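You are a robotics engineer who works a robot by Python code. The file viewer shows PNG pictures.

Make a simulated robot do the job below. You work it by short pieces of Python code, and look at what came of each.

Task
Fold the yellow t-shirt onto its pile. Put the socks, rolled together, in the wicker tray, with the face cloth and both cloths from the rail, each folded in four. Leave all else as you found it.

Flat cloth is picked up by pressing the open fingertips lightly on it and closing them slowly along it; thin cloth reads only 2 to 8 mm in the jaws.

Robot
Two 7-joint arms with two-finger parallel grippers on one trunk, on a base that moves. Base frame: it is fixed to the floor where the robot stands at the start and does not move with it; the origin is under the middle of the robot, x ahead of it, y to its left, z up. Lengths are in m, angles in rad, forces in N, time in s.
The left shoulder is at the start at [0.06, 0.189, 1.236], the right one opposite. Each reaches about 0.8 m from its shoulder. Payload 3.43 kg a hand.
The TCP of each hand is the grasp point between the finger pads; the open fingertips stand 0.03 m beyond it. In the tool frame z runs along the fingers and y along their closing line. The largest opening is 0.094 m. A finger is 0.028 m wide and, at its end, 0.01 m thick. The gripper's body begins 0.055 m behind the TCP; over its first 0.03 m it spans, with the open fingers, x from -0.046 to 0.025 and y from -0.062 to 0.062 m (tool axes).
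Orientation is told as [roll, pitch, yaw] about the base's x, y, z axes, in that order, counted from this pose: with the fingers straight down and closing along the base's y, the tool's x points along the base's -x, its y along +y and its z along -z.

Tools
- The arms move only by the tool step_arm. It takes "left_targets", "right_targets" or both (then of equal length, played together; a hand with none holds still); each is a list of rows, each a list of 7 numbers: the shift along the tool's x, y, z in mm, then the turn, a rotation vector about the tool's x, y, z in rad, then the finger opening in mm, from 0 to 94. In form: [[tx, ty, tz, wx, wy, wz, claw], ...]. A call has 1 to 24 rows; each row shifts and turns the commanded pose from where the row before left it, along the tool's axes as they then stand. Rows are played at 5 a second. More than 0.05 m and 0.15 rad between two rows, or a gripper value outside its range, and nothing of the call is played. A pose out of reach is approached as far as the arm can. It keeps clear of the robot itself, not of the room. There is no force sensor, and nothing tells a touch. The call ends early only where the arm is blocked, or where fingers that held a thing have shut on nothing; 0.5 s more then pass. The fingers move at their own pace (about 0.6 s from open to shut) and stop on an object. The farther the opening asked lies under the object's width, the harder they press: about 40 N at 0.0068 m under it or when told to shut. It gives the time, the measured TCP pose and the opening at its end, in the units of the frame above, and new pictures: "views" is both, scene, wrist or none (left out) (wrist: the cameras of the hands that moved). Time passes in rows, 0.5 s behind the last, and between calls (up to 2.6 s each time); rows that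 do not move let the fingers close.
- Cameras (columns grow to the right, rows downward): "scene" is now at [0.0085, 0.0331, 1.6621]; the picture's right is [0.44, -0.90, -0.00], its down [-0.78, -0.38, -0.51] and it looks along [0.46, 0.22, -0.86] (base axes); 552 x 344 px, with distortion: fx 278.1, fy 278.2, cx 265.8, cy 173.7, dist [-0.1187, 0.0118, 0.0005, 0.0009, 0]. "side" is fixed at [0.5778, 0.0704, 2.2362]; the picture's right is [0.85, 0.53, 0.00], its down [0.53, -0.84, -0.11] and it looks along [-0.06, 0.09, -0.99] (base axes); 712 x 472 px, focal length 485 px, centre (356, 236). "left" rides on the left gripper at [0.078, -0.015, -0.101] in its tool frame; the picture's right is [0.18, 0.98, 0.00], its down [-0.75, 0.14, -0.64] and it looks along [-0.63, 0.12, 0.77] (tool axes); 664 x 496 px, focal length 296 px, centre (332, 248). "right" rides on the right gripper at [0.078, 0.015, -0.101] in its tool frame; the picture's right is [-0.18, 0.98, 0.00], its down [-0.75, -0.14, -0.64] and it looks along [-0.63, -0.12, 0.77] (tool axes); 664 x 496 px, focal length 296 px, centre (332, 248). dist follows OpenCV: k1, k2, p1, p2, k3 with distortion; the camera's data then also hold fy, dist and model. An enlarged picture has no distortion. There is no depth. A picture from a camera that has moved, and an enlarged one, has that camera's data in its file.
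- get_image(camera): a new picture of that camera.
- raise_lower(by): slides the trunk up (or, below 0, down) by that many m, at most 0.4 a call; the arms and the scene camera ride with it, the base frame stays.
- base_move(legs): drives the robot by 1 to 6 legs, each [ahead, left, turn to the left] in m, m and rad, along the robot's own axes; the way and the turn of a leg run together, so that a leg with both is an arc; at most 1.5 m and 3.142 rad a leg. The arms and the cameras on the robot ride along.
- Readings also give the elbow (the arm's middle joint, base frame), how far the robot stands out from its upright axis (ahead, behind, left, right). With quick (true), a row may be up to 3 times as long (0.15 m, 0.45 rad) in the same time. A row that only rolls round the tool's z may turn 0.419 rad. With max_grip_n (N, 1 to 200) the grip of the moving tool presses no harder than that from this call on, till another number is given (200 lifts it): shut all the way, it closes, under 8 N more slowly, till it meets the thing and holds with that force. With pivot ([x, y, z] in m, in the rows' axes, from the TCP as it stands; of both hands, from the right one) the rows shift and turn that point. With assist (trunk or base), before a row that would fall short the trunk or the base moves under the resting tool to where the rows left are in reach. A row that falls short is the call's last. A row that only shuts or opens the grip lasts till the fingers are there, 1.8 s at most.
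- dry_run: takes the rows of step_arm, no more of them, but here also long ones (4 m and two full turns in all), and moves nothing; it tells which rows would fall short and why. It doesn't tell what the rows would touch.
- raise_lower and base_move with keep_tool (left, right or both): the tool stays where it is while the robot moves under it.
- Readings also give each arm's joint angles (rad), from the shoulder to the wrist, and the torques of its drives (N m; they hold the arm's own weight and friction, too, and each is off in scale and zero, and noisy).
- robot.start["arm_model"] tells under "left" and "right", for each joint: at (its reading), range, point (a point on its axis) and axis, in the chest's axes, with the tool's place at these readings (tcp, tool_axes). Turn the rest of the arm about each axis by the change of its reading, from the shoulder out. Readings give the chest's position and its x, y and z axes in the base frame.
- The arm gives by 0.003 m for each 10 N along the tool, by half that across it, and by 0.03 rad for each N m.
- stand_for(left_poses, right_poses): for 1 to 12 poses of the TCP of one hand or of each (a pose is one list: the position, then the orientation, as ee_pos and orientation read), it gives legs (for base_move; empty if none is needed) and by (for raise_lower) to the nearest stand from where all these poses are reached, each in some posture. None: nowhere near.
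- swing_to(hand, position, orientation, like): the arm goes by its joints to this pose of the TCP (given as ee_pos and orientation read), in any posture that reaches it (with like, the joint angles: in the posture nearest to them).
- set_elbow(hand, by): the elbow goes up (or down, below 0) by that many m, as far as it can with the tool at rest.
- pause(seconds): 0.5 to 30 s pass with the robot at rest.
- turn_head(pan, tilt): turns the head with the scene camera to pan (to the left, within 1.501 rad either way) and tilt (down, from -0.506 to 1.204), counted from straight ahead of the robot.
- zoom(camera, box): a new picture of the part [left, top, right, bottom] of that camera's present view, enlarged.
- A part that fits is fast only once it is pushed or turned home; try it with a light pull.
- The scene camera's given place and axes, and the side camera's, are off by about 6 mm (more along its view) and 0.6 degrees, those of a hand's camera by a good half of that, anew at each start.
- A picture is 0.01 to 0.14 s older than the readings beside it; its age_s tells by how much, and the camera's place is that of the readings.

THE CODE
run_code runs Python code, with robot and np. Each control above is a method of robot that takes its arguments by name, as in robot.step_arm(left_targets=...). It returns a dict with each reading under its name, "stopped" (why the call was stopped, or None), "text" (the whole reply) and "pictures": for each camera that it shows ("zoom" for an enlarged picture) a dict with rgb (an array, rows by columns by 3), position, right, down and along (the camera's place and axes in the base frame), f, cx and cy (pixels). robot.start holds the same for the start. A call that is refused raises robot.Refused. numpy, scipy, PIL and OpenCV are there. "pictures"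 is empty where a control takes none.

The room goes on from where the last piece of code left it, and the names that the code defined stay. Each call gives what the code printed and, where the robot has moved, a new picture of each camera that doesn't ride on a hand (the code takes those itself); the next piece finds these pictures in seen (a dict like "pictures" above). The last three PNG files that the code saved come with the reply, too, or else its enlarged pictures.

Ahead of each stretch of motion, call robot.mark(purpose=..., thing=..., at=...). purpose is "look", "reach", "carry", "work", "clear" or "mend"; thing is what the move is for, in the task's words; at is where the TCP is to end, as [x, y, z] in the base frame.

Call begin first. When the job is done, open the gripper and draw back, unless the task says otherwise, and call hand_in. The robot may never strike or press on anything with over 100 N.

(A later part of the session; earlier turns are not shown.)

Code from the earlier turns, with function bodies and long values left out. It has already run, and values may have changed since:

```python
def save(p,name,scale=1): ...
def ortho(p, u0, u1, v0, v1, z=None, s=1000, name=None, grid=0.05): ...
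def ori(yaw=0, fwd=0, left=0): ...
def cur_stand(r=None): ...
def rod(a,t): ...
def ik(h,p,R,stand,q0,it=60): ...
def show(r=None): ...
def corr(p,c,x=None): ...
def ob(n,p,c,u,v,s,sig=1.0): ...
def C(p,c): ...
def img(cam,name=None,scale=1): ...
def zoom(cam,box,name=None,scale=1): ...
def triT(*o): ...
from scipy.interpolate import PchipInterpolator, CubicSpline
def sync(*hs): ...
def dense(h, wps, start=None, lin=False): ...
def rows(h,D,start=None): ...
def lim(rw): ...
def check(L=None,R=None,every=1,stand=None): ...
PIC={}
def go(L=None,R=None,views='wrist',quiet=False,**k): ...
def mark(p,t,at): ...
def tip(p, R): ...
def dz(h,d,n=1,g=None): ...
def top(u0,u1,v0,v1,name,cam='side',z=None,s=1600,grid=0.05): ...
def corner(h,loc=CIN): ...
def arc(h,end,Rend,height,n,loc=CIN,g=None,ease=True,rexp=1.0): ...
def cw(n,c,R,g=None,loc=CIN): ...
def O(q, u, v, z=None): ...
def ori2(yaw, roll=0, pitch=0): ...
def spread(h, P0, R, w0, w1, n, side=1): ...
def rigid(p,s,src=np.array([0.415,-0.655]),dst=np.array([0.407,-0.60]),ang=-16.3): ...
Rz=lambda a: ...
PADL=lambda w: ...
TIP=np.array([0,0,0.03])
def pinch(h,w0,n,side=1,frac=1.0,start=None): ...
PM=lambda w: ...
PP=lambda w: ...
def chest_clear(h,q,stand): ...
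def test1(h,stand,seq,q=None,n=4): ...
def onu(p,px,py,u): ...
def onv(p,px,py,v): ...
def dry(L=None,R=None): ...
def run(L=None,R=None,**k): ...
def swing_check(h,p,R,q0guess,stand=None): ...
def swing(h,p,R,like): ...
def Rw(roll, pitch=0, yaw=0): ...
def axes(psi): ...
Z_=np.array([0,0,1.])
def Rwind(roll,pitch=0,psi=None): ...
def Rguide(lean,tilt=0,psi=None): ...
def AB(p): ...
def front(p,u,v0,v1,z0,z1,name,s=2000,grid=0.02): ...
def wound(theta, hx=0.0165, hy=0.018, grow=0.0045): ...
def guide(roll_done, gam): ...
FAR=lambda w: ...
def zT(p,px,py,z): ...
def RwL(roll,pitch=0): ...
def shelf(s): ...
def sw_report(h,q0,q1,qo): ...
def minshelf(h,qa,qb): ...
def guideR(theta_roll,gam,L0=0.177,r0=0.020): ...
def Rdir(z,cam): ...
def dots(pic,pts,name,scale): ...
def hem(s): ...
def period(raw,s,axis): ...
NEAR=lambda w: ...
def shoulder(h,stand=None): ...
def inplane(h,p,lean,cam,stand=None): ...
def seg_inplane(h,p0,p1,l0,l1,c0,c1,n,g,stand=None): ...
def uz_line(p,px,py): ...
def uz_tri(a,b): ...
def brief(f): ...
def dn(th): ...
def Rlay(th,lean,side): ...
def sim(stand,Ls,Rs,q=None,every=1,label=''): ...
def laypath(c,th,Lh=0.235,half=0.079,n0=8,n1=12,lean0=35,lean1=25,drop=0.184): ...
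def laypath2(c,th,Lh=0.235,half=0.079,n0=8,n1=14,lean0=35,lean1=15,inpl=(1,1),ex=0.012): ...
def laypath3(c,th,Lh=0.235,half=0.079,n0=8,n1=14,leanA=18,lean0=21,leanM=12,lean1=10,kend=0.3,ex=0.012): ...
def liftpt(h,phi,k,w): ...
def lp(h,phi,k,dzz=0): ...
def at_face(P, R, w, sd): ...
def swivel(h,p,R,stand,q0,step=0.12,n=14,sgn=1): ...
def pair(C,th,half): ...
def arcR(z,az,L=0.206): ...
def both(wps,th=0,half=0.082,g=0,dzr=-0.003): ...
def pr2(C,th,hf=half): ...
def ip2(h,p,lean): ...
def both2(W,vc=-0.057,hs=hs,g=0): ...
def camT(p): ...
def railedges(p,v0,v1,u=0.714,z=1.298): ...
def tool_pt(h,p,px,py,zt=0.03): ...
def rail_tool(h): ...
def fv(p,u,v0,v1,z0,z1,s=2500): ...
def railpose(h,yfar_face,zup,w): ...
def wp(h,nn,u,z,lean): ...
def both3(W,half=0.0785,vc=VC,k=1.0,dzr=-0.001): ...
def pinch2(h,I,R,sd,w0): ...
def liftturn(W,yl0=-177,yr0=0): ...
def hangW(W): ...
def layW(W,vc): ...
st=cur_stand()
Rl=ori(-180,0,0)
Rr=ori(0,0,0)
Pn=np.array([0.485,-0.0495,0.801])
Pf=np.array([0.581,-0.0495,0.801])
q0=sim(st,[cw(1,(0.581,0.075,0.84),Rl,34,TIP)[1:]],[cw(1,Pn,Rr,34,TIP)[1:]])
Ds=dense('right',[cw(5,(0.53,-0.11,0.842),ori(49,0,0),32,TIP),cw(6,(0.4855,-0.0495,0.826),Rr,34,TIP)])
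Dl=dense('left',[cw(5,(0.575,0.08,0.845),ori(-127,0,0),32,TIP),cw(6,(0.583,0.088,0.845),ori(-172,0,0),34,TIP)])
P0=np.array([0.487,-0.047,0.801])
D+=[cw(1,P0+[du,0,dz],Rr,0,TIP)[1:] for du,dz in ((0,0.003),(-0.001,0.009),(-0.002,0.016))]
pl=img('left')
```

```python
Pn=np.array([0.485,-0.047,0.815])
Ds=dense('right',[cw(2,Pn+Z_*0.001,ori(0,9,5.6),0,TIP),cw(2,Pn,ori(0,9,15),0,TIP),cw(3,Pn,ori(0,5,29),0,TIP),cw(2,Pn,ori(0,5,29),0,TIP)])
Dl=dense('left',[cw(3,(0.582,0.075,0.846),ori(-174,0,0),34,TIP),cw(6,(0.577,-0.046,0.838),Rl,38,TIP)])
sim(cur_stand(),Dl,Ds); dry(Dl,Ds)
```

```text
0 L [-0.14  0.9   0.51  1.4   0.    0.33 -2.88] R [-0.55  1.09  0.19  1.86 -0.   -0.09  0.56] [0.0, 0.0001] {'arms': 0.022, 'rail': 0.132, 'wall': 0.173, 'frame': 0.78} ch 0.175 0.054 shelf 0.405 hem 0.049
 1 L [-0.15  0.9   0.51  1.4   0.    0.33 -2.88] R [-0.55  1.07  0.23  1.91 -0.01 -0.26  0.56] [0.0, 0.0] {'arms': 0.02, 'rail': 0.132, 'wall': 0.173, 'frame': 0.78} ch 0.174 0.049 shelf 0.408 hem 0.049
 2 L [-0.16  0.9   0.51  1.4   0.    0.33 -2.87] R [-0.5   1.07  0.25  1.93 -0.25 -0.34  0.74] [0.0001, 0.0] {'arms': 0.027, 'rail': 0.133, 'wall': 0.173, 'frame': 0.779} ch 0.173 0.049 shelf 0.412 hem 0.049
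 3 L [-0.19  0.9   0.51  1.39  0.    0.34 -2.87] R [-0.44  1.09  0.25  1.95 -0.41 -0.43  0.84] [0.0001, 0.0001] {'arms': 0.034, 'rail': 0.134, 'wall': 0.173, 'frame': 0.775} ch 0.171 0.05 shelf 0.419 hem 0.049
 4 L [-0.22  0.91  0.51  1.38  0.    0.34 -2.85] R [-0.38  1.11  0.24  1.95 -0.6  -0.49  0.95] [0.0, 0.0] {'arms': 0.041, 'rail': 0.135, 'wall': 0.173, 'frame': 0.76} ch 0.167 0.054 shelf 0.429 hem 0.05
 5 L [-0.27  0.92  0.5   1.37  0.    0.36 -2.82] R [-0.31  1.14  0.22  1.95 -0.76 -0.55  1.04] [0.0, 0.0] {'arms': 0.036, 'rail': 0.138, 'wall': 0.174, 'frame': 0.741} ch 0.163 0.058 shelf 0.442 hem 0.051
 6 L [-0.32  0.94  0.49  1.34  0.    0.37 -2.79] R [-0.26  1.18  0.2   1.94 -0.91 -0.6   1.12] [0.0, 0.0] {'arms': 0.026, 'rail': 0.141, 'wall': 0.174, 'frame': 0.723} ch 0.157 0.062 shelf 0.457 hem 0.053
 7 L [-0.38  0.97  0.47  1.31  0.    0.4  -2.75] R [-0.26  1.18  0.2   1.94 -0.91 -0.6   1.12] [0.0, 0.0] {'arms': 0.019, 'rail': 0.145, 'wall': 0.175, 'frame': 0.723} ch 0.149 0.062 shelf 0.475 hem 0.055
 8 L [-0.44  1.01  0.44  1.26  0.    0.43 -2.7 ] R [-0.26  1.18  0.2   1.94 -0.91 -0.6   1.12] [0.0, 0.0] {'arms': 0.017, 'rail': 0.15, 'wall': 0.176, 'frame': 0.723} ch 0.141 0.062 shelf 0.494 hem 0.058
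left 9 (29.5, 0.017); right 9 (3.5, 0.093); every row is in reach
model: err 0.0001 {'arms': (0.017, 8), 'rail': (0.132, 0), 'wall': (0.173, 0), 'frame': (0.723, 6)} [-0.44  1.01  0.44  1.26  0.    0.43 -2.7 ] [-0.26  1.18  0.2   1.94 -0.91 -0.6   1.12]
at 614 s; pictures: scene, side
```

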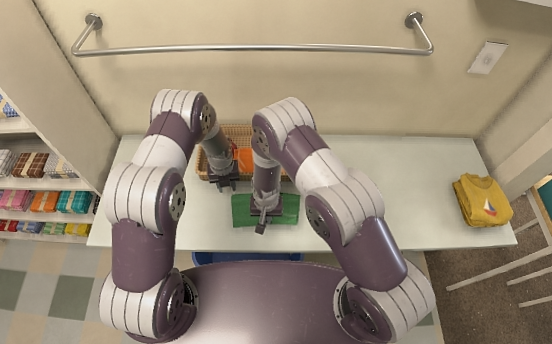

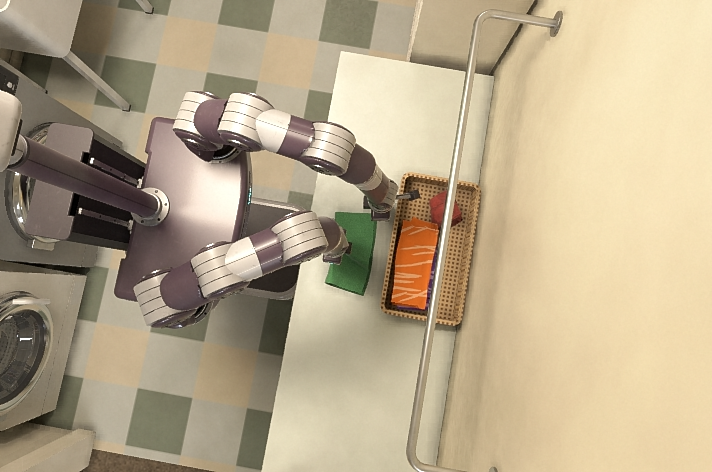

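```python
mark('reach','face cloth',(0.577,-0.046,0.868))
r=run(Dl,Ds)
z1=zoom('left',(130,70,560,390),'l0.png',1.4)
ortho(PIC['left'],0.50,0.63,-0.20,0.10,z=0.805,s=3200,name='l.png',grid=0.01); save(PIC['right'],'r0.png',1.1)
```

```text
left 9 (29.5, 0.017); right 9 (3.5, 0.093); every row is in reach
model: err 0.0001 {'arms': (0.017, 8), 'rail': (0.132, 0), 'wall': (0.173, 0), 'frame': (0.723, 6)} [-0.44  1.01  0.44  1.26  0.    0.43 -2.7 ] [-0.26  1.18  0.2   1.94 -0.91 -0.6   1.12]
left at [ 0.5763 -0.047   0.8682] err mm [-0.7 -1.   0.2] rot [ 0.003  0.002 -0.004] grip 0.0388 q [-0.449, 0.998, 0.449, 1.265, -0.007, 0.431, -2.691] tau [-0.12, -16.29, -8.86, -3.25, 0.07, -0.05, -0.01]
right at [ 0.4817 -0.0616  0.8414] err mm [-0.8 -0.1  0.3] rot [0.001 0.007 0.   ] grip 0.0048 q [-0.253, 1.138, 0.267, 1.909, -0.916, -0.6, 1.131] tau [-0.41, -12.56, -5.24, 0.09, -0.17, -0.6, 0.04]
t 616.6 chest z 1.2341
at 617 s; pictures: scene, side, l0.png, l.png, r0.png
```

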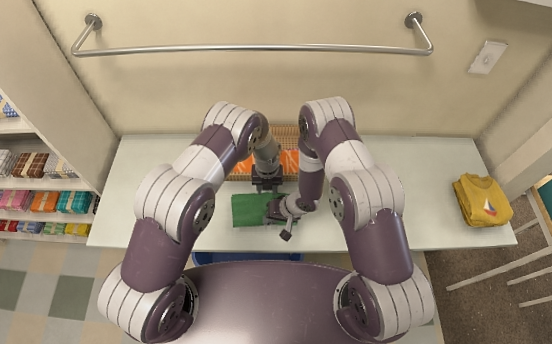

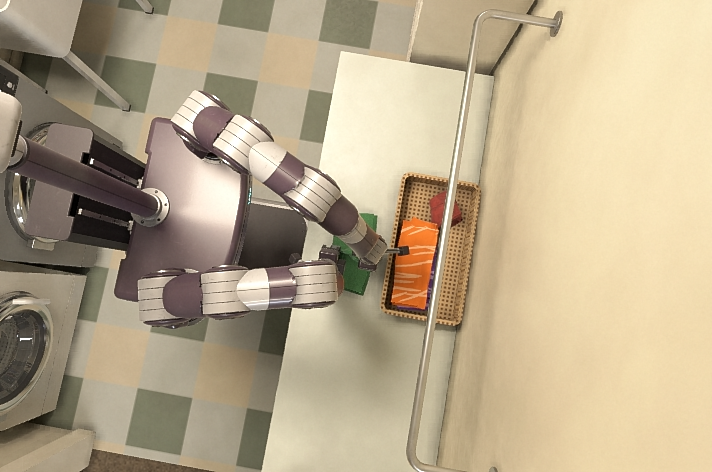

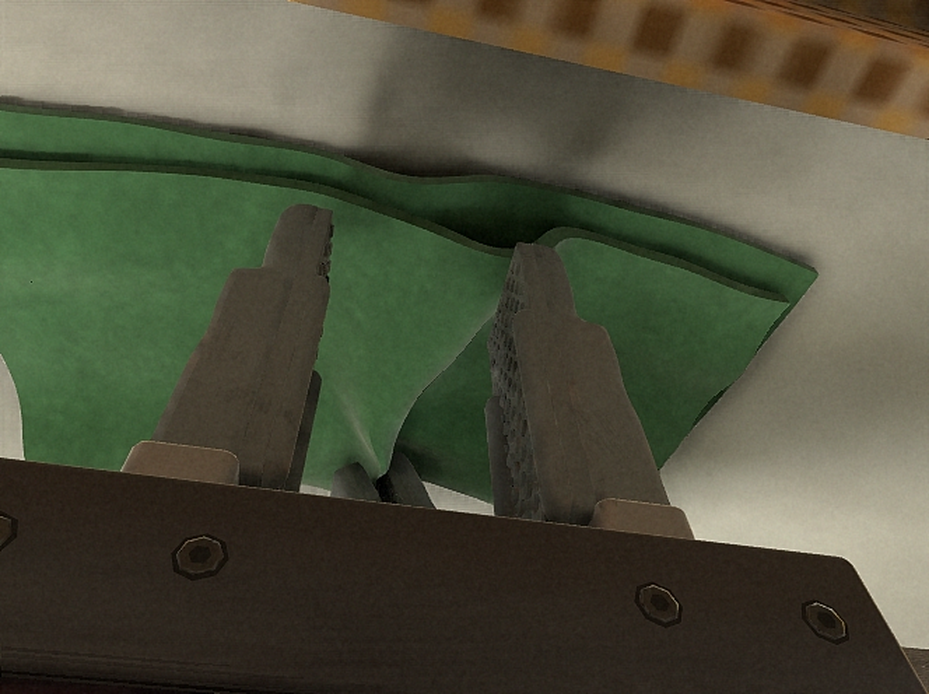

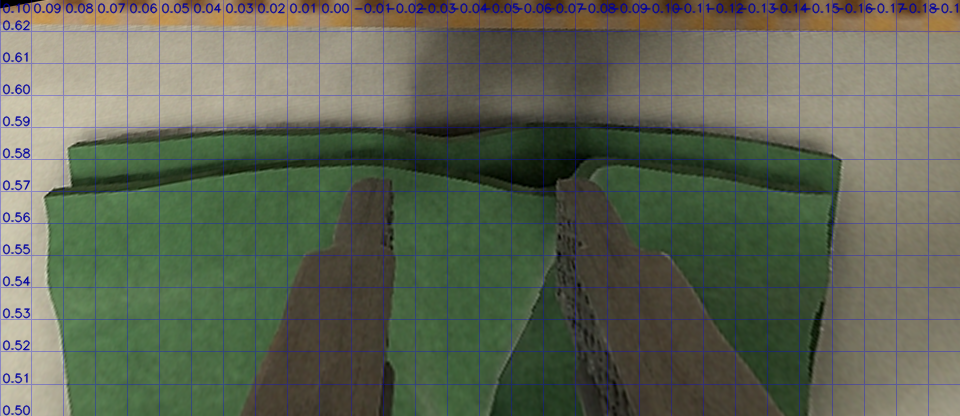

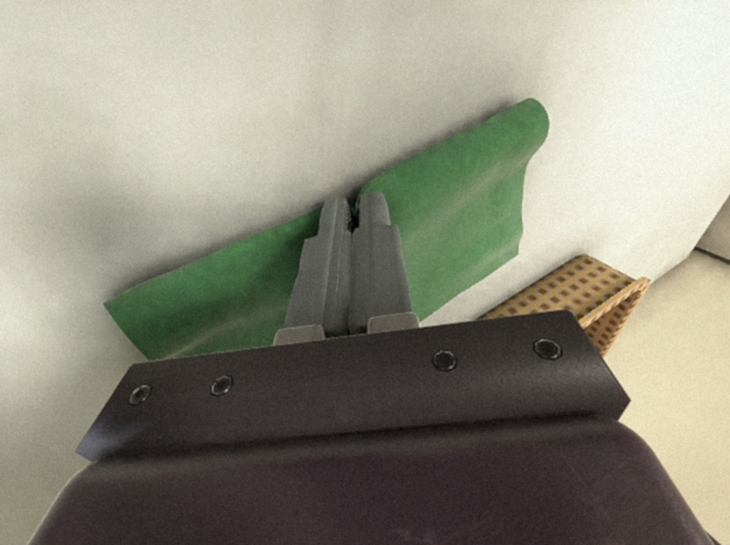

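```python
P0=np.array([0.5765,-0.0395,0.7995])
mark('reach','face cloth',tuple(P0+Z_*0.03))
seq=[(0.034,56),(0.026,76),(0.016,82),(0.011,82),(0.0095,68),(0.009,52),(0.008,38),(0.004,36),(0.001,36),(0,36),(0,30),(0,24),(0,18),(0,12),(0,6),(0,0),(0,0),(0.003,0),(0.009,0),(0.018,0),(0.024,0)]
D=[cw(1,P0+Z_*dz+[0,-0.003*(i==0),0],Rl,w,TIP)[1:] for i,(dz,w) in enumerate(seq)]
r=run(D,None,max_grip_n=25)
z1=zoom('left',(130,50,560,370),'l0.png',1.4); pr=img('right','r0.png',1.1)
```

```text
left 21 (10.0, 0.0); every row is in reach
model: err 0.0002 {'arms': (0.016, 1), 'rail': (0.15, 0), 'wall': (0.177, 0), 'frame': (0.721, 0)} [-0.43  1.04  0.46  1.24  0.    0.4  -2.72] [-0.25  1.14  0.27  1.91 -0.92 -0.6   1.13]
left at [ 0.5754 -0.0398  0.8543] err mm [-1.1 -0.3  0.8] rot [ 0.005  0.003 -0.002] grip 0.0106 q [-0.436, 1.03, 0.457, 1.248, -0.01, 0.41, -2.7] tau [0.43, -16.81, -9.29, -3.97, -0.02, -0.26, 0.04]
t 623.0 chest z 1.2341
at 623 s; pictures: scene, side, l0.png, r0.png
```

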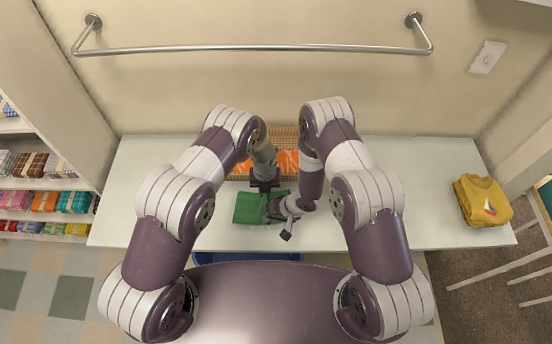

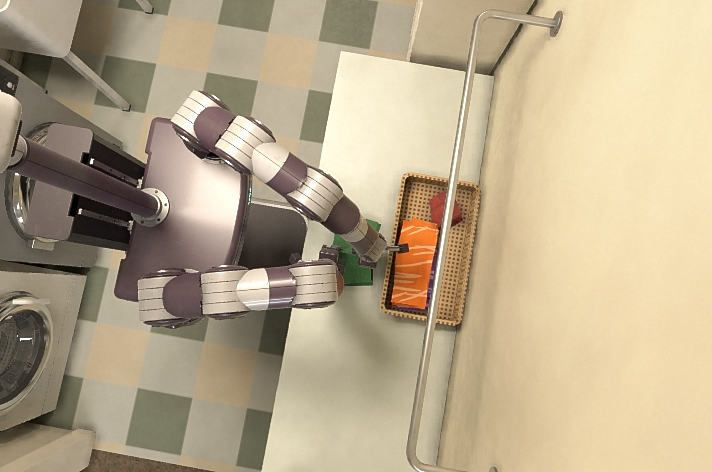

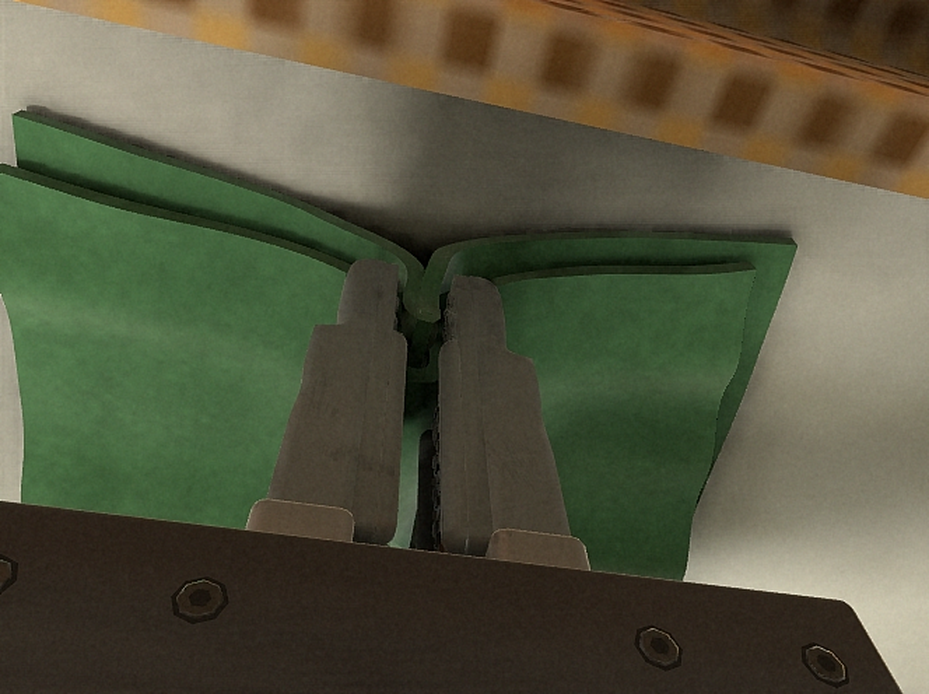

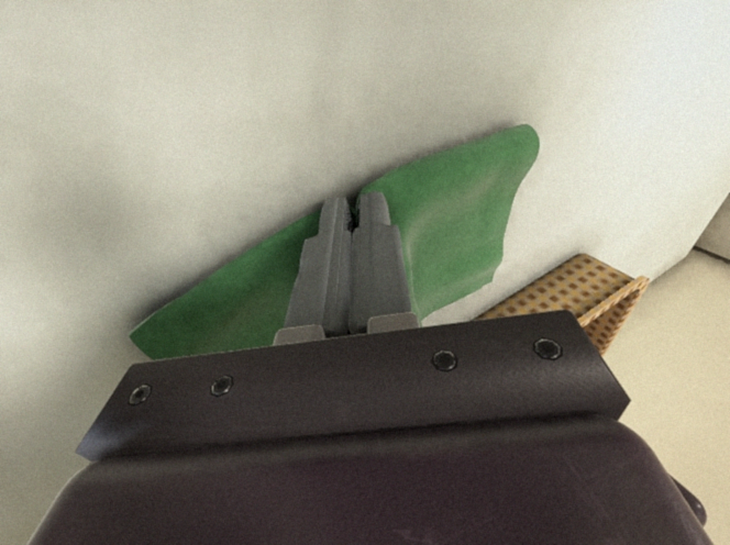

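```python
from scipy.spatial import cKDTree
def boxpts(x0,x1,y0,y1,z0,z1,d=0.005):
    g=np.stack(np.meshgrid(np.linspace(x0,x1,int((x1-x0)/d)+2),np.linspace(y0,y1,int((y1-y0)/d)+2),np.linspace(z0,z1,int((z1-z0)/d)+2),indexing='ij'),-1).reshape(-1,3); return g
a=np.linspace(0,2*np.pi,36,endpoint=False)
GP=np.vstack([boxpts(-0.025,0.025,-0.062,0.062,-0.115,-0.055),boxpts(-0.046,-0.025,-0.021,0.021,-0.115,-0.055),boxpts(-0.016,0.016,-0.025,0.025,-0.055,0.0),boxpts(-0.014,0.014,-0.016,0.016,0,0.03),
   np.array([[0.042*np.cos(t),0.042*np.sin(t),z] for t in a for z in np.arange(-0.11,-0.25,-0.01)])])
def gclear(Dl,Ds):
    o=[]
    for l,r_ in zip(Dl,Ds):
        A=l[0]+GP@l[1].T; Bq=r_[0]+GP@r_[1].T; o.append(round(float(cKDTree(A).query(Bq)[0].min()),3))
    return o
def trayclear(D):
    o=[]
    for l in D:
        A=l[0]+GP@l[1].T; m=(A[:,0]>0.625)&(A[:,0]<0.655); o.append(round(float(A[m,2].min()-0.85),3) if m.any() else None)
    return o
def lt2(W):
    L=[];R=[]
    for n,th,C,half,yl,yr,tilt,lr,ll,dzr in W:
        pr,pl=pair(C,th,half); pr=pr+Z_*dzr
        def Rh(h,p,yaw,tl,lean):
            a=p-shoulder(h); a[2]=0; a/=np.linalg.norm(a)
            return ori(yaw,lean*a[0],tl+lean*a[1])
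        L.append(cw(n,pl,Rh('left',pl,yl,0,ll),0,TIP)); R.append(cw(n,pr,Rh('right',pr,yr,tilt,lr),0,TIP))
    return dense('left',L),dense('right',R)
W=[(3,8,(0.532,-0.043,0.868),0.0465,-174,6,24,8,0,0),(3,22,(0.535,-0.043,0.915),0.047,-159,21,19,12,2,0.001),(3,44,(0.543,-0.044,0.945),0.0475,-136,44,11,17,8,0.001),(3,66,(0.553,-0.045,0.955),0.048,-114,66,4,22,16,0.001),(4,90,(0.568,-0.045,0.955),0.048,-90,90,0,24,24,0.001)]
Dl,Ds=lt2(W)
sim(cur_stand(),Dl,Ds); dry(Dl,Ds); print(gclear(Dl,Ds))
```

```text
0 L [-0.43  0.99  0.46  1.27  0.    0.42 -2.68] R [-0.26  1.08  0.27  1.95 -0.9  -0.59  1.09] [0.0002, 0.0] {'arms': 0.018, 'rail': 0.149, 'wall': 0.176, 'frame': 0.724} ch 0.143 0.055 shelf 0.489 hem 0.058
 1 L [-0.42  0.95  0.46  1.3   0.    0.43 -2.65] R [-0.26  1.02  0.27  2.   -0.89 -0.59  1.05] [0.0, 0.0] {'arms': 0.021, 'rail': 0.148, 'wall': 0.176, 'frame': 0.724} ch 0.151 0.051 shelf 0.488 hem 0.044
 2 L [-0.42  0.91  0.46  1.33  0.    0.45 -2.62] R [-0.27  0.96  0.28  2.04 -0.89 -0.58  1.02] [0.0, 0.0] {'arms': 0.024, 'rail': 0.147, 'wall': 0.177, 'frame': 0.724} ch 0.159 0.05 shelf 0.486 hem 0.032
 3 L [-0.41  0.85  0.46  1.37  0.    0.45 -2.54] R [-0.27  0.89  0.29  2.08 -0.86 -0.56  0.91] [0.0, 0.0] {'arms': 0.028, 'rail': 0.143, 'wall': 0.181, 'frame': 0.726} ch 0.168 0.05 shelf 0.484 hem 0.021
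 4 L [-0.4   0.8   0.46  1.41  0.    0.45 -2.46] R [-0.28  0.82  0.29  2.12 -0.83 -0.53  0.81] [0.0, 0.0] {'arms': 0.034, 'rail': 0.14, 'wall': 0.185, 'frame': 0.726} ch 0.178 0.052 shelf 0.48 hem 0.016
 5 L [-0.39  0.75  0.47  1.45  0.    0.44 -2.38] R [-0.28  0.76  0.3   2.15 -0.81 -0.51  0.71] [0.0, 0.0] {'arms': 0.038, 'rail': 0.137, 'wall': 0.19, 'frame': 0.726} ch 0.186 0.055 shelf 0.477 hem 0.019
 6 L [-0.38  0.69  0.48  1.5   0.01  0.4  -2.27] R [-0.29  0.69  0.32  2.16 -0.76 -0.46  0.54] [0.0, 0.0] {'arms': 0.041, 'rail': 0.138, 'wall': 0.201, 'frame': 0.729} ch 0.195 0.062 shelf 0.473 hem 0.03
 7 L [-0.37  0.63  0.5   1.55  0.02  0.35 -2.15] R [-0.3   0.63  0.34  2.16 -0.7  -0.42  0.37] [0.0, 0.0] {'arms': 0.043, 'rail': 0.141, 'wall': 0.214, 'frame': 0.731} ch 0.198 0.073 shelf 0.469 hem 0.043
 8 L [-0.36  0.59  0.52  1.59  0.    0.3  -2.01] R [-0.31  0.58  0.38  2.14 -0.62 -0.39  0.16] [0.0, 0.0] {'arms': 0.045, 'rail': 0.146, 'wall': 0.228, 'frame': 0.733} ch 0.191 0.086 shelf 0.467 hem 0.057
 9 L [-0.35  0.54  0.54  1.64  0.03  0.23 -1.92] R [-0.32  0.54  0.42  2.11 -0.53 -0.34 -0.03] [0.0, 0.0] {'arms': 0.045, 'rail': 0.154, 'wall': 0.244, 'frame': 0.735} ch 0.183 0.1 shelf 0.464 hem 0.073
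 10 L [-0.35  0.5   0.57  1.69  0.05  0.15 -1.82] R [-0.33  0.5   0.47  2.07 -0.43 -0.31 -0.26] [0.0, 0.0001] {'arms': 0.043, 'rail': 0.163, 'wall': 0.252, 'frame': 0.737} ch 0.176 0.115 shelf 0.459 hem 0.081
 11 L [-0.35  0.48  0.58  1.73  0.02  0.07 -1.66] R [-0.34  0.46  0.53  2.03 -0.29 -0.29 -0.51] [0.0001, 0.0001] {'arms': 0.041, 'rail': 0.174, 'wall': 0.255, 'frame': 0.74} ch 0.169 0.116 shelf 0.452 hem 0.084
 12 L [-0.34  0.39  0.73  1.67  0.18  0.04 -1.72] R [-0.35  0.46  0.54  1.99 -0.24 -0.26 -0.67] [0.0002, 0.0] {'arms': 0.039, 'rail': 0.182, 'wall': 0.258, 'frame': 0.74} ch 0.162 0.121 shelf 0.448 hem 0.087
 13 L [-0.34  0.26  0.93  1.57  0.32  0.03 -1.76] R [-0.35  0.46  0.56  1.95 -0.18 -0.24 -0.83] [0.0001, 0.0] {'arms': 0.037, 'rail': 0.192, 'wall': 0.26, 'frame': 0.741} ch 0.153 0.127 shelf 0.445 hem 0.089
 14 L [-0.34  0.16  1.09  1.49  0.41  0.02 -1.74] R [-0.35  0.46  0.58  1.91 -0.1  -0.21 -1.02] [0.0001, 0.0001] {'arms': 0.037, 'rail': 0.202, 'wall': 0.263, 'frame': 0.738} ch 0.144 0.132 shelf 0.445 hem 0.092
 15 L [-0.34  0.08  1.22  1.42  0.48  0.   -1.7 ] R [-0.35  0.46  0.58  1.88 -0.   -0.2  -1.22] [0.0, 0.0001] {'arms': 0.036, 'rail': 0.201, 'wall': 0.266, 'frame': 0.735} ch 0.135 0.138 shelf 0.448 hem 0.095
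left 16 (17.1, 0.138); right 16 (18.2, 0.15); every row is in reach
model: err 0.0002 {'arms': (0.018, 0), 'rail': (0.137, 5), 'wall': (0.176, 0), 'frame': (0.724, 0)} [-0.34  0.08  1.22  1.42  0.48  0.   -1.7 ] [-0.35  0.46  0.58  1.88 -0.   -0.2  -1.22]
[0.013, 0.015, 0.017, 0.021, 0.025, 0.029, 0.032, 0.034, 0.035, 0.035, 0.034, 0.032, 0.031, 0.03, 0.028, 0.027]
at 623 s; pictures: scene, side
```

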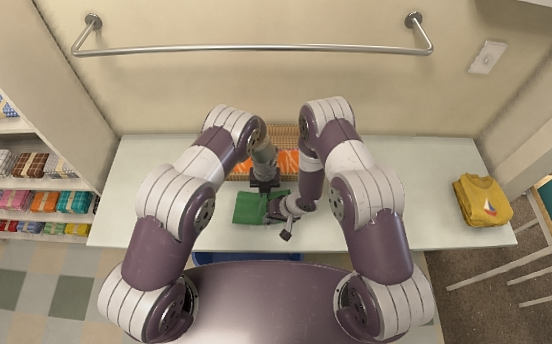

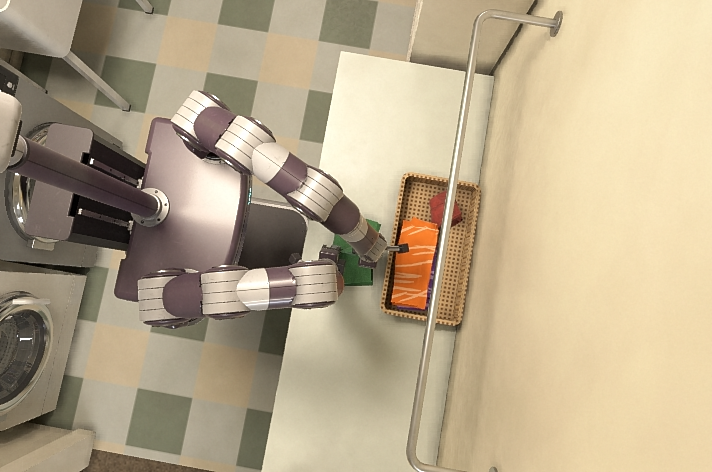

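```python
def lt3(W,w0):
    ts=np.r_[0,np.cumsum([w[0] for w in W])]
    X=np.array([[w[0],*w[1],*w[2:]] for w in [w0]+[w[1:] for w in W]],float)
    Y=PchipInterpolator(ts,X)(np.arange(1,ts[-1]+1)); Yl=np.stack([np.interp(np.arange(1,ts[-1]+1),ts,X[:,i]) for i in range(X.shape[1])],1)
    L=[];R=[]
    for y,yl_ in zip(Y,Yl):
        th,cu,cv,cz,half,yl,yr,tilt,lr,ll,dzr=y; th,yl,yr=yl_[0],yl_[5],yl_[6]
        pr,pl=pair((cu,cv,cz),th,half); pr=pr+Z_*dzr
        def Rh(h,p,yaw,tl,lean):
            a=p-shoulder(h); a[2]=0; a/=np.linalg.norm(a)
            return ori(yaw,lean*a[0],tl+lean*a[1])
        L.append(cw(1,pl,Rh('left',pl,yl,0,ll),0,TIP)[1:]); R.append(cw(1,pr,Rh('right',pr,yr,tilt,lr),0,TIP)[1:])
    return L,R
w0=(4.7,(0.5308,-0.0433,0.8235),0.046,-180,0,25.9,5.9,0,-0.0085)
W=[(3,8,(0.532,-0.043,0.868),0.0465,-174,6,24,8,0,0),(3,22,(0.535,-0.043,0.915),0.047,-159,21,19,12,2,0.001),(3,43,(0.543,-0.044,0.943),0.0475,-137,43,12,17,8,0.001),(3,63,(0.553,-0.045,0.950),0.048,-117,63,5,21,16,0.001),(4,90,(0.570,-0.045,0.945),0.048,-90,90,0,24,24,0.001)]
Dl,Ds=lt3(W,w0)
sim(cur_stand(),Dl,Ds,every=2); print(gclear(Dl,Ds))
mark('work','face cloth',(0.558,-0.045,0.972))
r=run(Dl,Ds)
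q=zoom('scene',(215,130,320,225),'a.png',1.6)
save(PIC['left'],'l0.png',1.2); save(PIC['right'],'r0.png',1.2)
```

```text
0 L [-0.42  0.99  0.46  1.27  0.    0.42 -2.68] R [-0.26  1.08  0.27  1.95 -0.91 -0.6   1.09] [0.0, 0.0] {'arms': 0.018, 'rail': 0.149, 'wall': 0.177, 'frame': 0.723} ch 0.143 0.055 shelf 0.489 hem 0.058
 2 L [-0.42  0.91  0.46  1.33  0.    0.45 -2.62] R [-0.27  0.96  0.28  2.04 -0.89 -0.58  1.02] [0.0, 0.0] {'arms': 0.024, 'rail': 0.147, 'wall': 0.177, 'frame': 0.724} ch 0.159 0.05 shelf 0.486 hem 0.032
 4 L [-0.4   0.8   0.46  1.41  0.    0.45 -2.46] R [-0.27  0.82  0.29  2.12 -0.84 -0.54  0.82] [0.0, 0.0] {'arms': 0.035, 'rail': 0.139, 'wall': 0.184, 'frame': 0.724} ch 0.178 0.052 shelf 0.48 hem 0.016
 6 L [-0.38  0.7   0.48  1.49  0.    0.41 -2.26] R [-0.28  0.7   0.32  2.16 -0.76 -0.48  0.54] [0.0, 0.0] {'arms': 0.041, 'rail': 0.138, 'wall': 0.2, 'frame': 0.727} ch 0.194 0.062 shelf 0.473 hem 0.029
 8 L [-0.37  0.6   0.52  1.59  0.    0.3  -2.03] R [-0.3   0.59  0.38  2.15 -0.64 -0.41  0.19] [0.0, 0.0] {'arms': 0.045, 'rail': 0.146, 'wall': 0.226, 'frame': 0.73} ch 0.192 0.085 shelf 0.467 hem 0.055
 10 L [-0.35  0.52  0.57  1.67  0.01  0.15 -1.81] R [-0.33  0.52  0.46  2.08 -0.45 -0.34 -0.21] [0.0001, 0.0] {'arms': 0.043, 'rail': 0.164, 'wall': 0.252, 'frame': 0.736} ch 0.178 0.111 shelf 0.462 hem 0.081
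 12 L [-0.34  0.45  0.65  1.72  0.08  0.   -1.66] R [-0.34  0.49  0.53  2.   -0.26 -0.28 -0.61] [0.0002, 0.0] {'arms': 0.039, 'rail': 0.182, 'wall': 0.257, 'frame': 0.74} ch 0.162 0.121 shelf 0.449 hem 0.086
 14 L [-0.34  0.35  0.83  1.67 -0.01 -0.09 -1.34] R [-0.35  0.49  0.57  1.91 -0.07 -0.23 -1.03] [0.0001, 0.0] {'arms': 0.036, 'rail': 0.199, 'wall': 0.262, 'frame': 0.739} ch 0.145 0.131 shelf 0.445 hem 0.091
 15 L [-0.34  0.34  0.85  1.68 -0.01 -0.15 -1.22] R [-0.35  0.5   0.57  1.87 -0.   -0.22 -1.22] [0.0, 0.0] {'arms': 0.036, 'rail': 0.2, 'wall': 0.265, 'frame': 0.735} ch 0.138 0.138 shelf 0.447 hem 0.094
[0.013, 0.015, 0.017, 0.021, 0.026, 0.029, 0.033, 0.035, 0.036, 0.036, 0.034, 0.033, 0.031, 0.03, 0.028, 0.027]
left 16 (17.1, 0.134); right 16 (18.5, 0.144); every row is in reach
model: err 0.0002 {'arms': (0.018, 0), 'rail': (0.137, 5), 'wall': (0.177, 0), 'frame': (0.723, 0)} [-0.34  0.34  0.85  1.68 -0.01 -0.15 -1.22] [-0.35  0.5   0.57  1.87 -0.   -0.22 -1.22]
left at [0.5584 0.0067 0.9731] err mm [-0.1 -0.3  0.7] rot [-0.001  0.006 -0.003] grip 0.0089 q [-0.346, 0.469, 0.618, 1.841, -0.007, -0.202, -1.222] tau [0.2, -12.68, -7.82, -2.14, 0.15, -0.46, 0.07]
right at [ 0.5585 -0.0963  0.973 ] err mm [-0.   0.9 -0.4] rot [ 0.005  0.003 -0.003] grip 0.0042 q [-0.349, 0.419, 0.707, 1.782, -0.014, -0.185, -1.201] tau [-0.12, -10.77, -7.19, -1.82, -0.17, -0.5, -0.03]
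t 626.8 chest z 1.2337
at 627 s; pictures: scene, side, a.png, l0.png, r0.png
```

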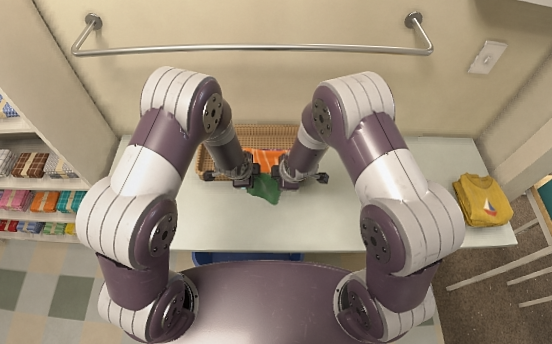

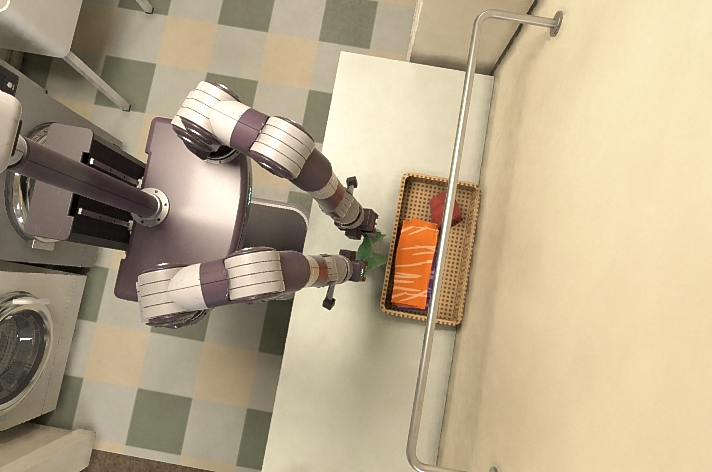

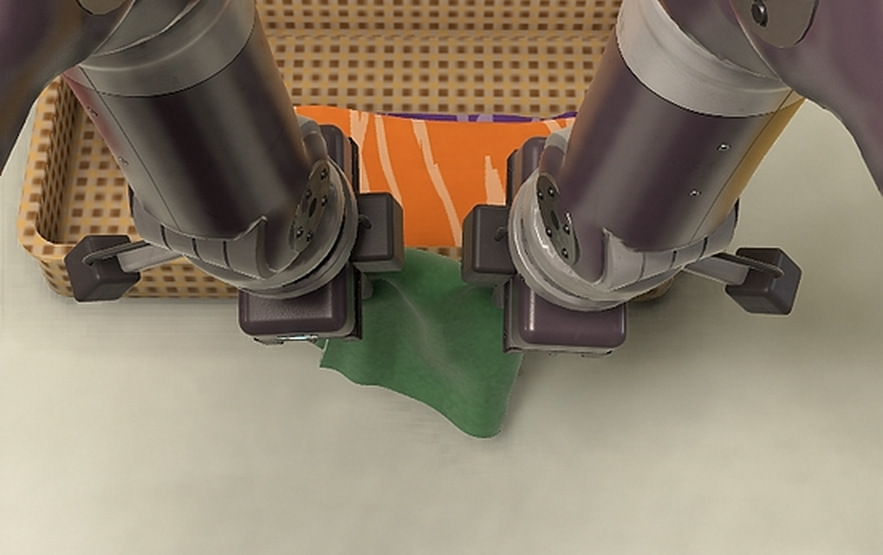

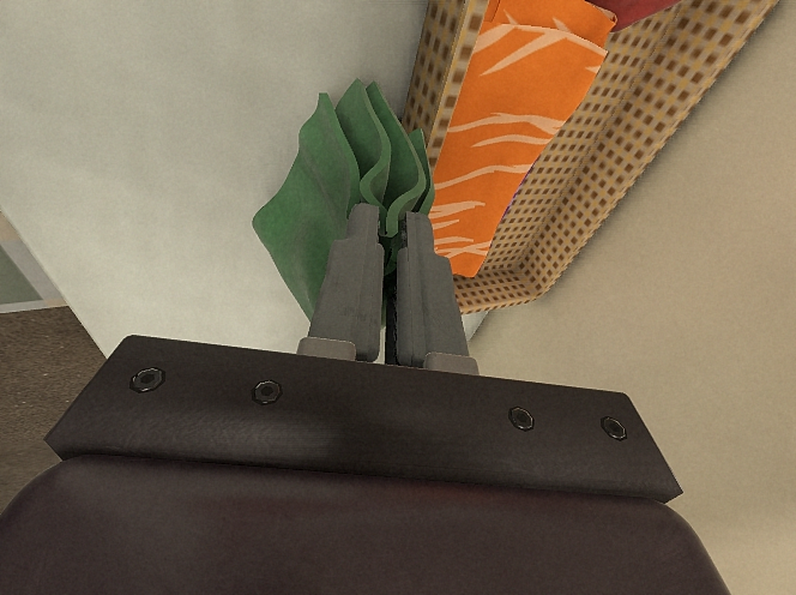

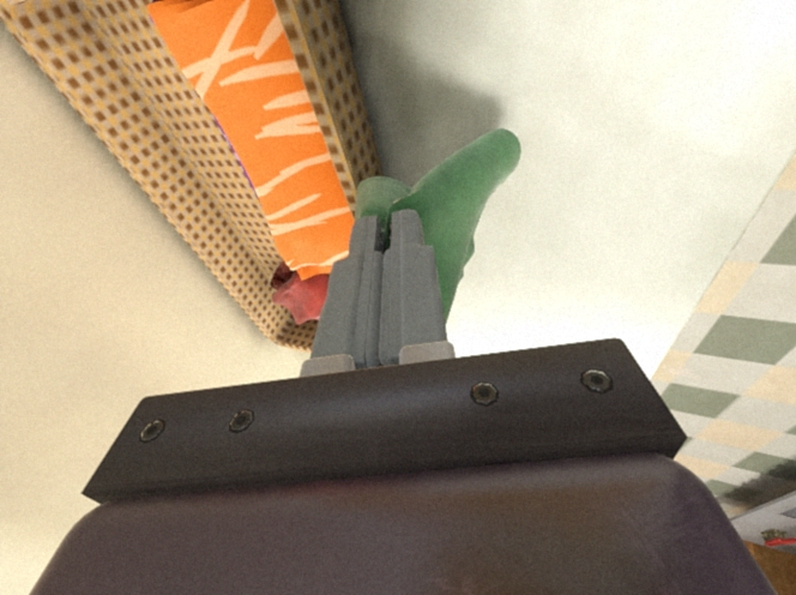

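```python
qd=zoom('side',(340,215,410,285),'a.png',1.4)
z1=zoom('left',(190,50,400,290),'b.png',1.6)
z2=zoom('right',(260,80,470,300),'c.png',1.6)
```

```text
at 628 s; pictures: a.png, b.png, c.png
```

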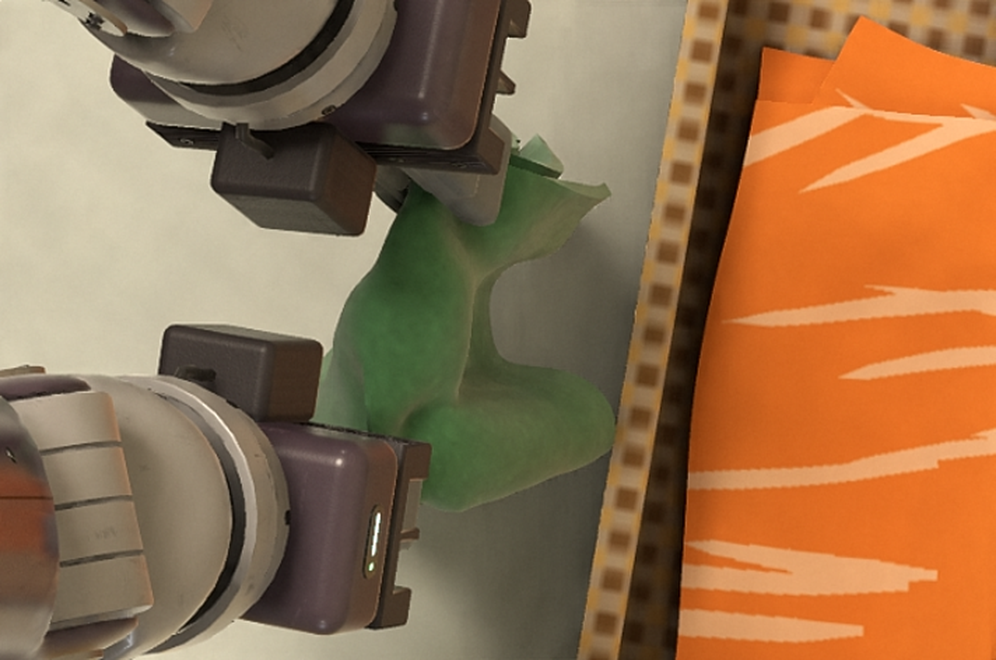

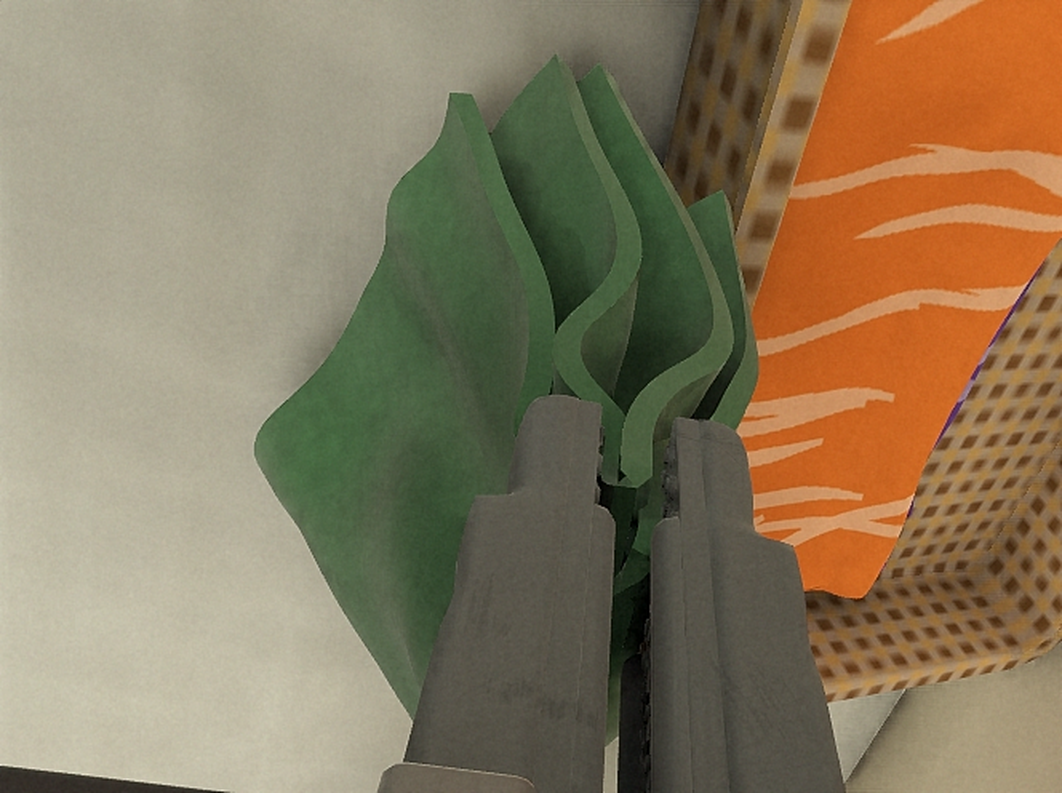

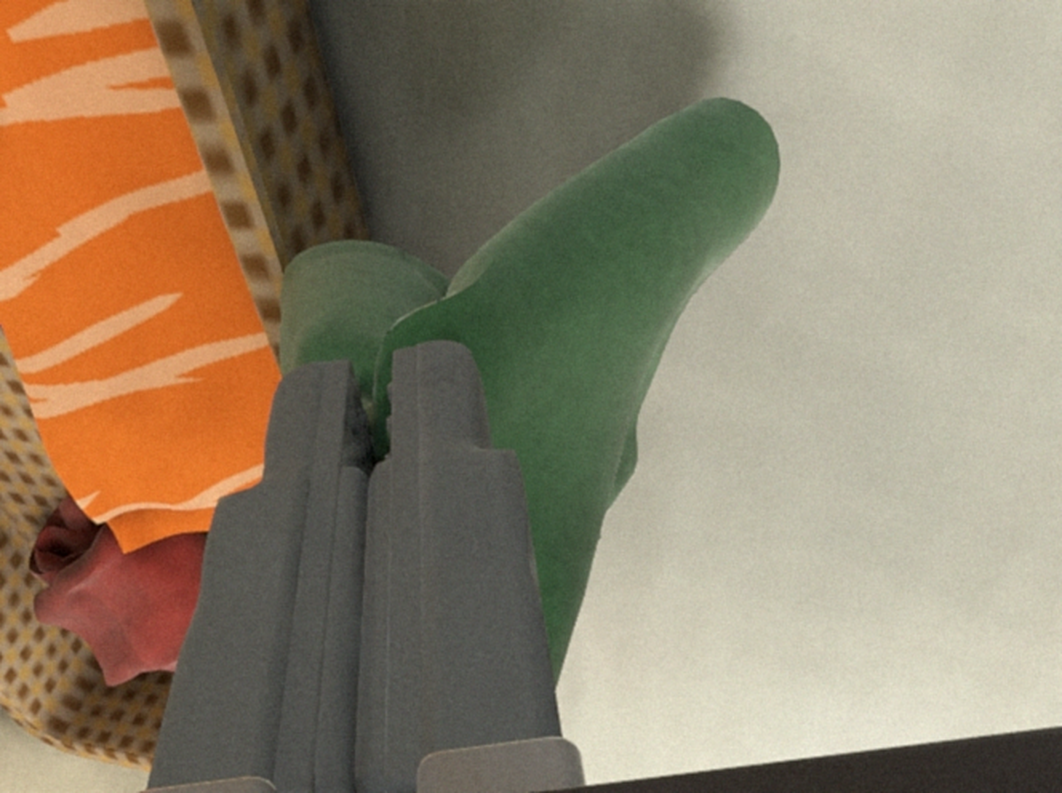

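```python
print(triT((qd,840/1.4,378/1.4),(z1,857/1.6,238/1.6)))
print('far tube end',triT((qd,612/1.4,425/1.4),(z2,300/1.6,255/1.6)))
def tray3(W,vc,half,w0):
    ts=np.r_[0,np.cumsum([w[0] for w in W])]; X=np.array([w0]+[w[1:] for w in W],float)
    Y=PchipInterpolator(ts,X)(np.arange(1,ts[-1]+1)); o={}
    for h,sd,dz in (('left',1,0),('right',-1,0.001)):
        o[h]=[cw(1,np.array([u,vc+sd*half,z+dz]),ip2(h,(u,vc+sd*half,z),lean),0,TIP)[1:] for u,z,lean in Y]
    return o['left'],o['right']
Wt=[(2,0.563,0.922,23),(2,0.568,0.909,23),(3,0.625,0.905,25),(3,0.680,0.895,28),(3,0.733,0.880,31),(3,0.760,0.862,33),(3,0.768,0.843,33)]
Dl,Ds=tray3(Wt,-0.045,0.0485,(0.570,0.945,24))
sim(cur_stand(),Dl,Ds,every=3); print(gclear(Dl,Ds),trayclear(Dl)); dry(Dl,Ds)
```

```text
(array([ 0.7009, -0.0266,  0.8061]), [0.001, 0.001])
far tube end (array([ 0.6331, -0.0605,  0.8537]), [0.0045, 0.0045])
 0 L [-0.34  0.51  0.64  1.83 -0.   -0.23 -1.25] R [-0.35  0.45  0.72  1.76 -0.   -0.2  -1.25] [0.0, 0.0] {'arms': 0.038, 'rail': 0.203, 'wall': 0.269, 'frame': 0.734} ch 0.135 0.135 shelf 0.447 hem 0.098
 3 L [-0.34  0.58  0.65  1.77 -0.   -0.26 -1.25] R [-0.35  0.53  0.73  1.71 -0.   -0.23 -1.25] [0.0001, 0.0001] {'arms': 0.038, 'rail': 0.195, 'wall': 0.265, 'frame': 0.734} ch 0.136 0.135 shelf 0.447 hem 0.099
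 6 L [-0.3   0.7   0.58  1.6  -0.   -0.17 -1.29] R [-0.31  0.65  0.66  1.54  0.   -0.14 -1.29] [0.0, 0.0] {'arms': 0.037, 'rail': 0.167, 'wall': 0.212, 'frame': 0.729} ch 0.176 0.175 shelf 0.442 hem 0.052
 9 L [-0.27  0.84  0.51  1.43 -0.01 -0.12 -1.32] R [-0.28  0.8   0.59  1.36  0.   -0.1  -1.33] [0.0, 0.0] {'arms': 0.036, 'rail': 0.142, 'wall': 0.163, 'frame': 0.727} ch 0.175 0.173 shelf 0.442 hem 0.024
 12 L [-0.24  1.    0.44  1.23 -0.01 -0.07 -1.35] R [-0.25  0.97  0.51  1.17  0.   -0.05 -1.36] [0.0, 0.0] {'arms': 0.036, 'rail': 0.124, 'wall': 0.116, 'frame': 0.721} ch 0.158 0.155 shelf 0.436 hem 0.014
 15 L [-0.23  1.13  0.39  1.1  -0.01 -0.05 -1.36] R [-0.24  1.1   0.46  1.04  0.   -0.03 -1.37] [0.0002, 0.0002] {'arms': 0.037, 'rail': 0.122, 'wall': 0.093, 'frame': 0.718} ch 0.143 0.141 shelf 0.432 hem 0.006
 18 L [-0.23  1.22  0.36  1.02 -0.01 -0.03 -1.36] R [-0.24  1.19  0.42  0.96  0.   -0.01 -1.37] [0.0001, 0.0001] {'arms': 0.036, 'rail': 0.127, 'wall': 0.085, 'frame': 0.717} ch 0.132 0.13 shelf 0.432 hem 0.011
[0.029, 0.029, 0.029, 0.028, 0.028, 0.028, 0.027, 0.027, 0.027, 0.027, 0.027, 0.027, 0.027, 0.027, 0.028, 0.028, 0.027, 0.027, 0.027] [None, None, None, None, None, 0.155, 0.054, 0.044, 0.04, 0.058, 0.07, 0.078, 0.069, 0.062, 0.06, 0.063, 0.062, 0.061, 0.056]
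left 19 (22.0, 0.029); right 19 (22.0, 0.029); every row is in reach
model: err 0.0002 {'arms': (0.036, 7), 'rail': (0.121, 14), 'wall': (0.085, 18), 'frame': (0.717, 17)} [-0.23  1.22  0.36  1.02 -0.01 -0.03 -1.36] [-0.24  1.19  0.42  0.96  0.   -0.01 -1.37]
at 628 s; pictures: scene, side
```

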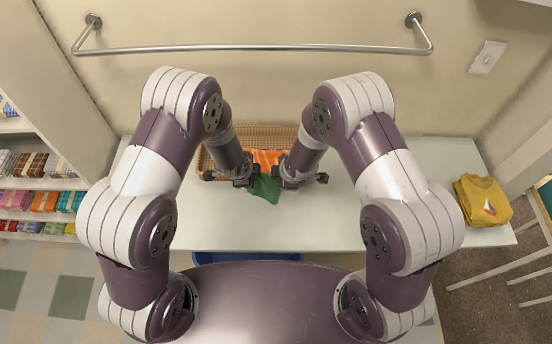

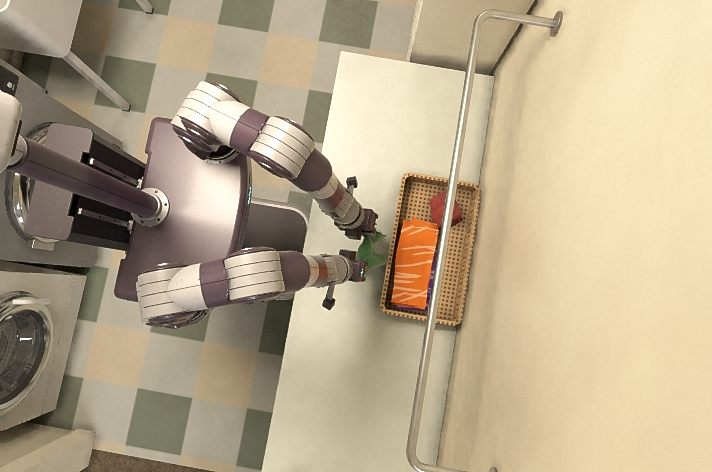

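```python
Wt=[(2,0.555,0.928,22),(2,0.558,0.909,22),(4,0.625,0.904,25),(3,0.680,0.895,28),(3,0.733,0.880,31),(3,0.760,0.860,33)]
Dl,Ds=tray3(Wt,-0.045,0.0485,(0.570,0.945,24))
mark('carry','face cloth',(0.752,-0.045,0.865))
r=run(Dl,Ds)
q=top(0.60,0.86,-0.2,0.12,'a.png',cam='scene',z=0.84,s=2800,grid=0.02)
save(PIC['left'],'l0.png',1.3); save(PIC['right'],'r0.png',1.3)
```

```text
left 17 (20.7, 0.034); right 17 (20.7, 0.035); every row is in reach
model: err 0.0001 {'arms': (0.036, 8), 'rail': (0.121, 15), 'wall': (0.093, 16), 'frame': (0.718, 16)} [-0.23  1.14  0.39  1.1  -0.01 -0.05 -1.36] [-0.24  1.11  0.46  1.03  0.   -0.03 -1.37]
left at [0.744  0.0066 0.8859] err mm [-0.1 -0.6  0.7] rot [0.    0.005 0.001] grip 0.0088 q [-0.241, 1.122, 0.393, 1.105, 0.063, -0.052, -1.433] tau [0.14, -18.07, -9.89, -4.29, 0.04, -0.85, -0.02]
right at [ 0.7435 -0.0972  0.8857] err mm [-0.7  0.2 -0.5] rot [ 0.     0.005 -0.001] grip 0.0042 q [-0.239, 1.089, 0.469, 1.047, 0.01, -0.04, -1.377] tau [-0.42, -16.19, -8.9, -3.61, 0.0, -0.58, -0.05]
t 631.7 chest z 1.2336
at 632 s; pictures: scene, side, a.png, l0.png, r0.png
```

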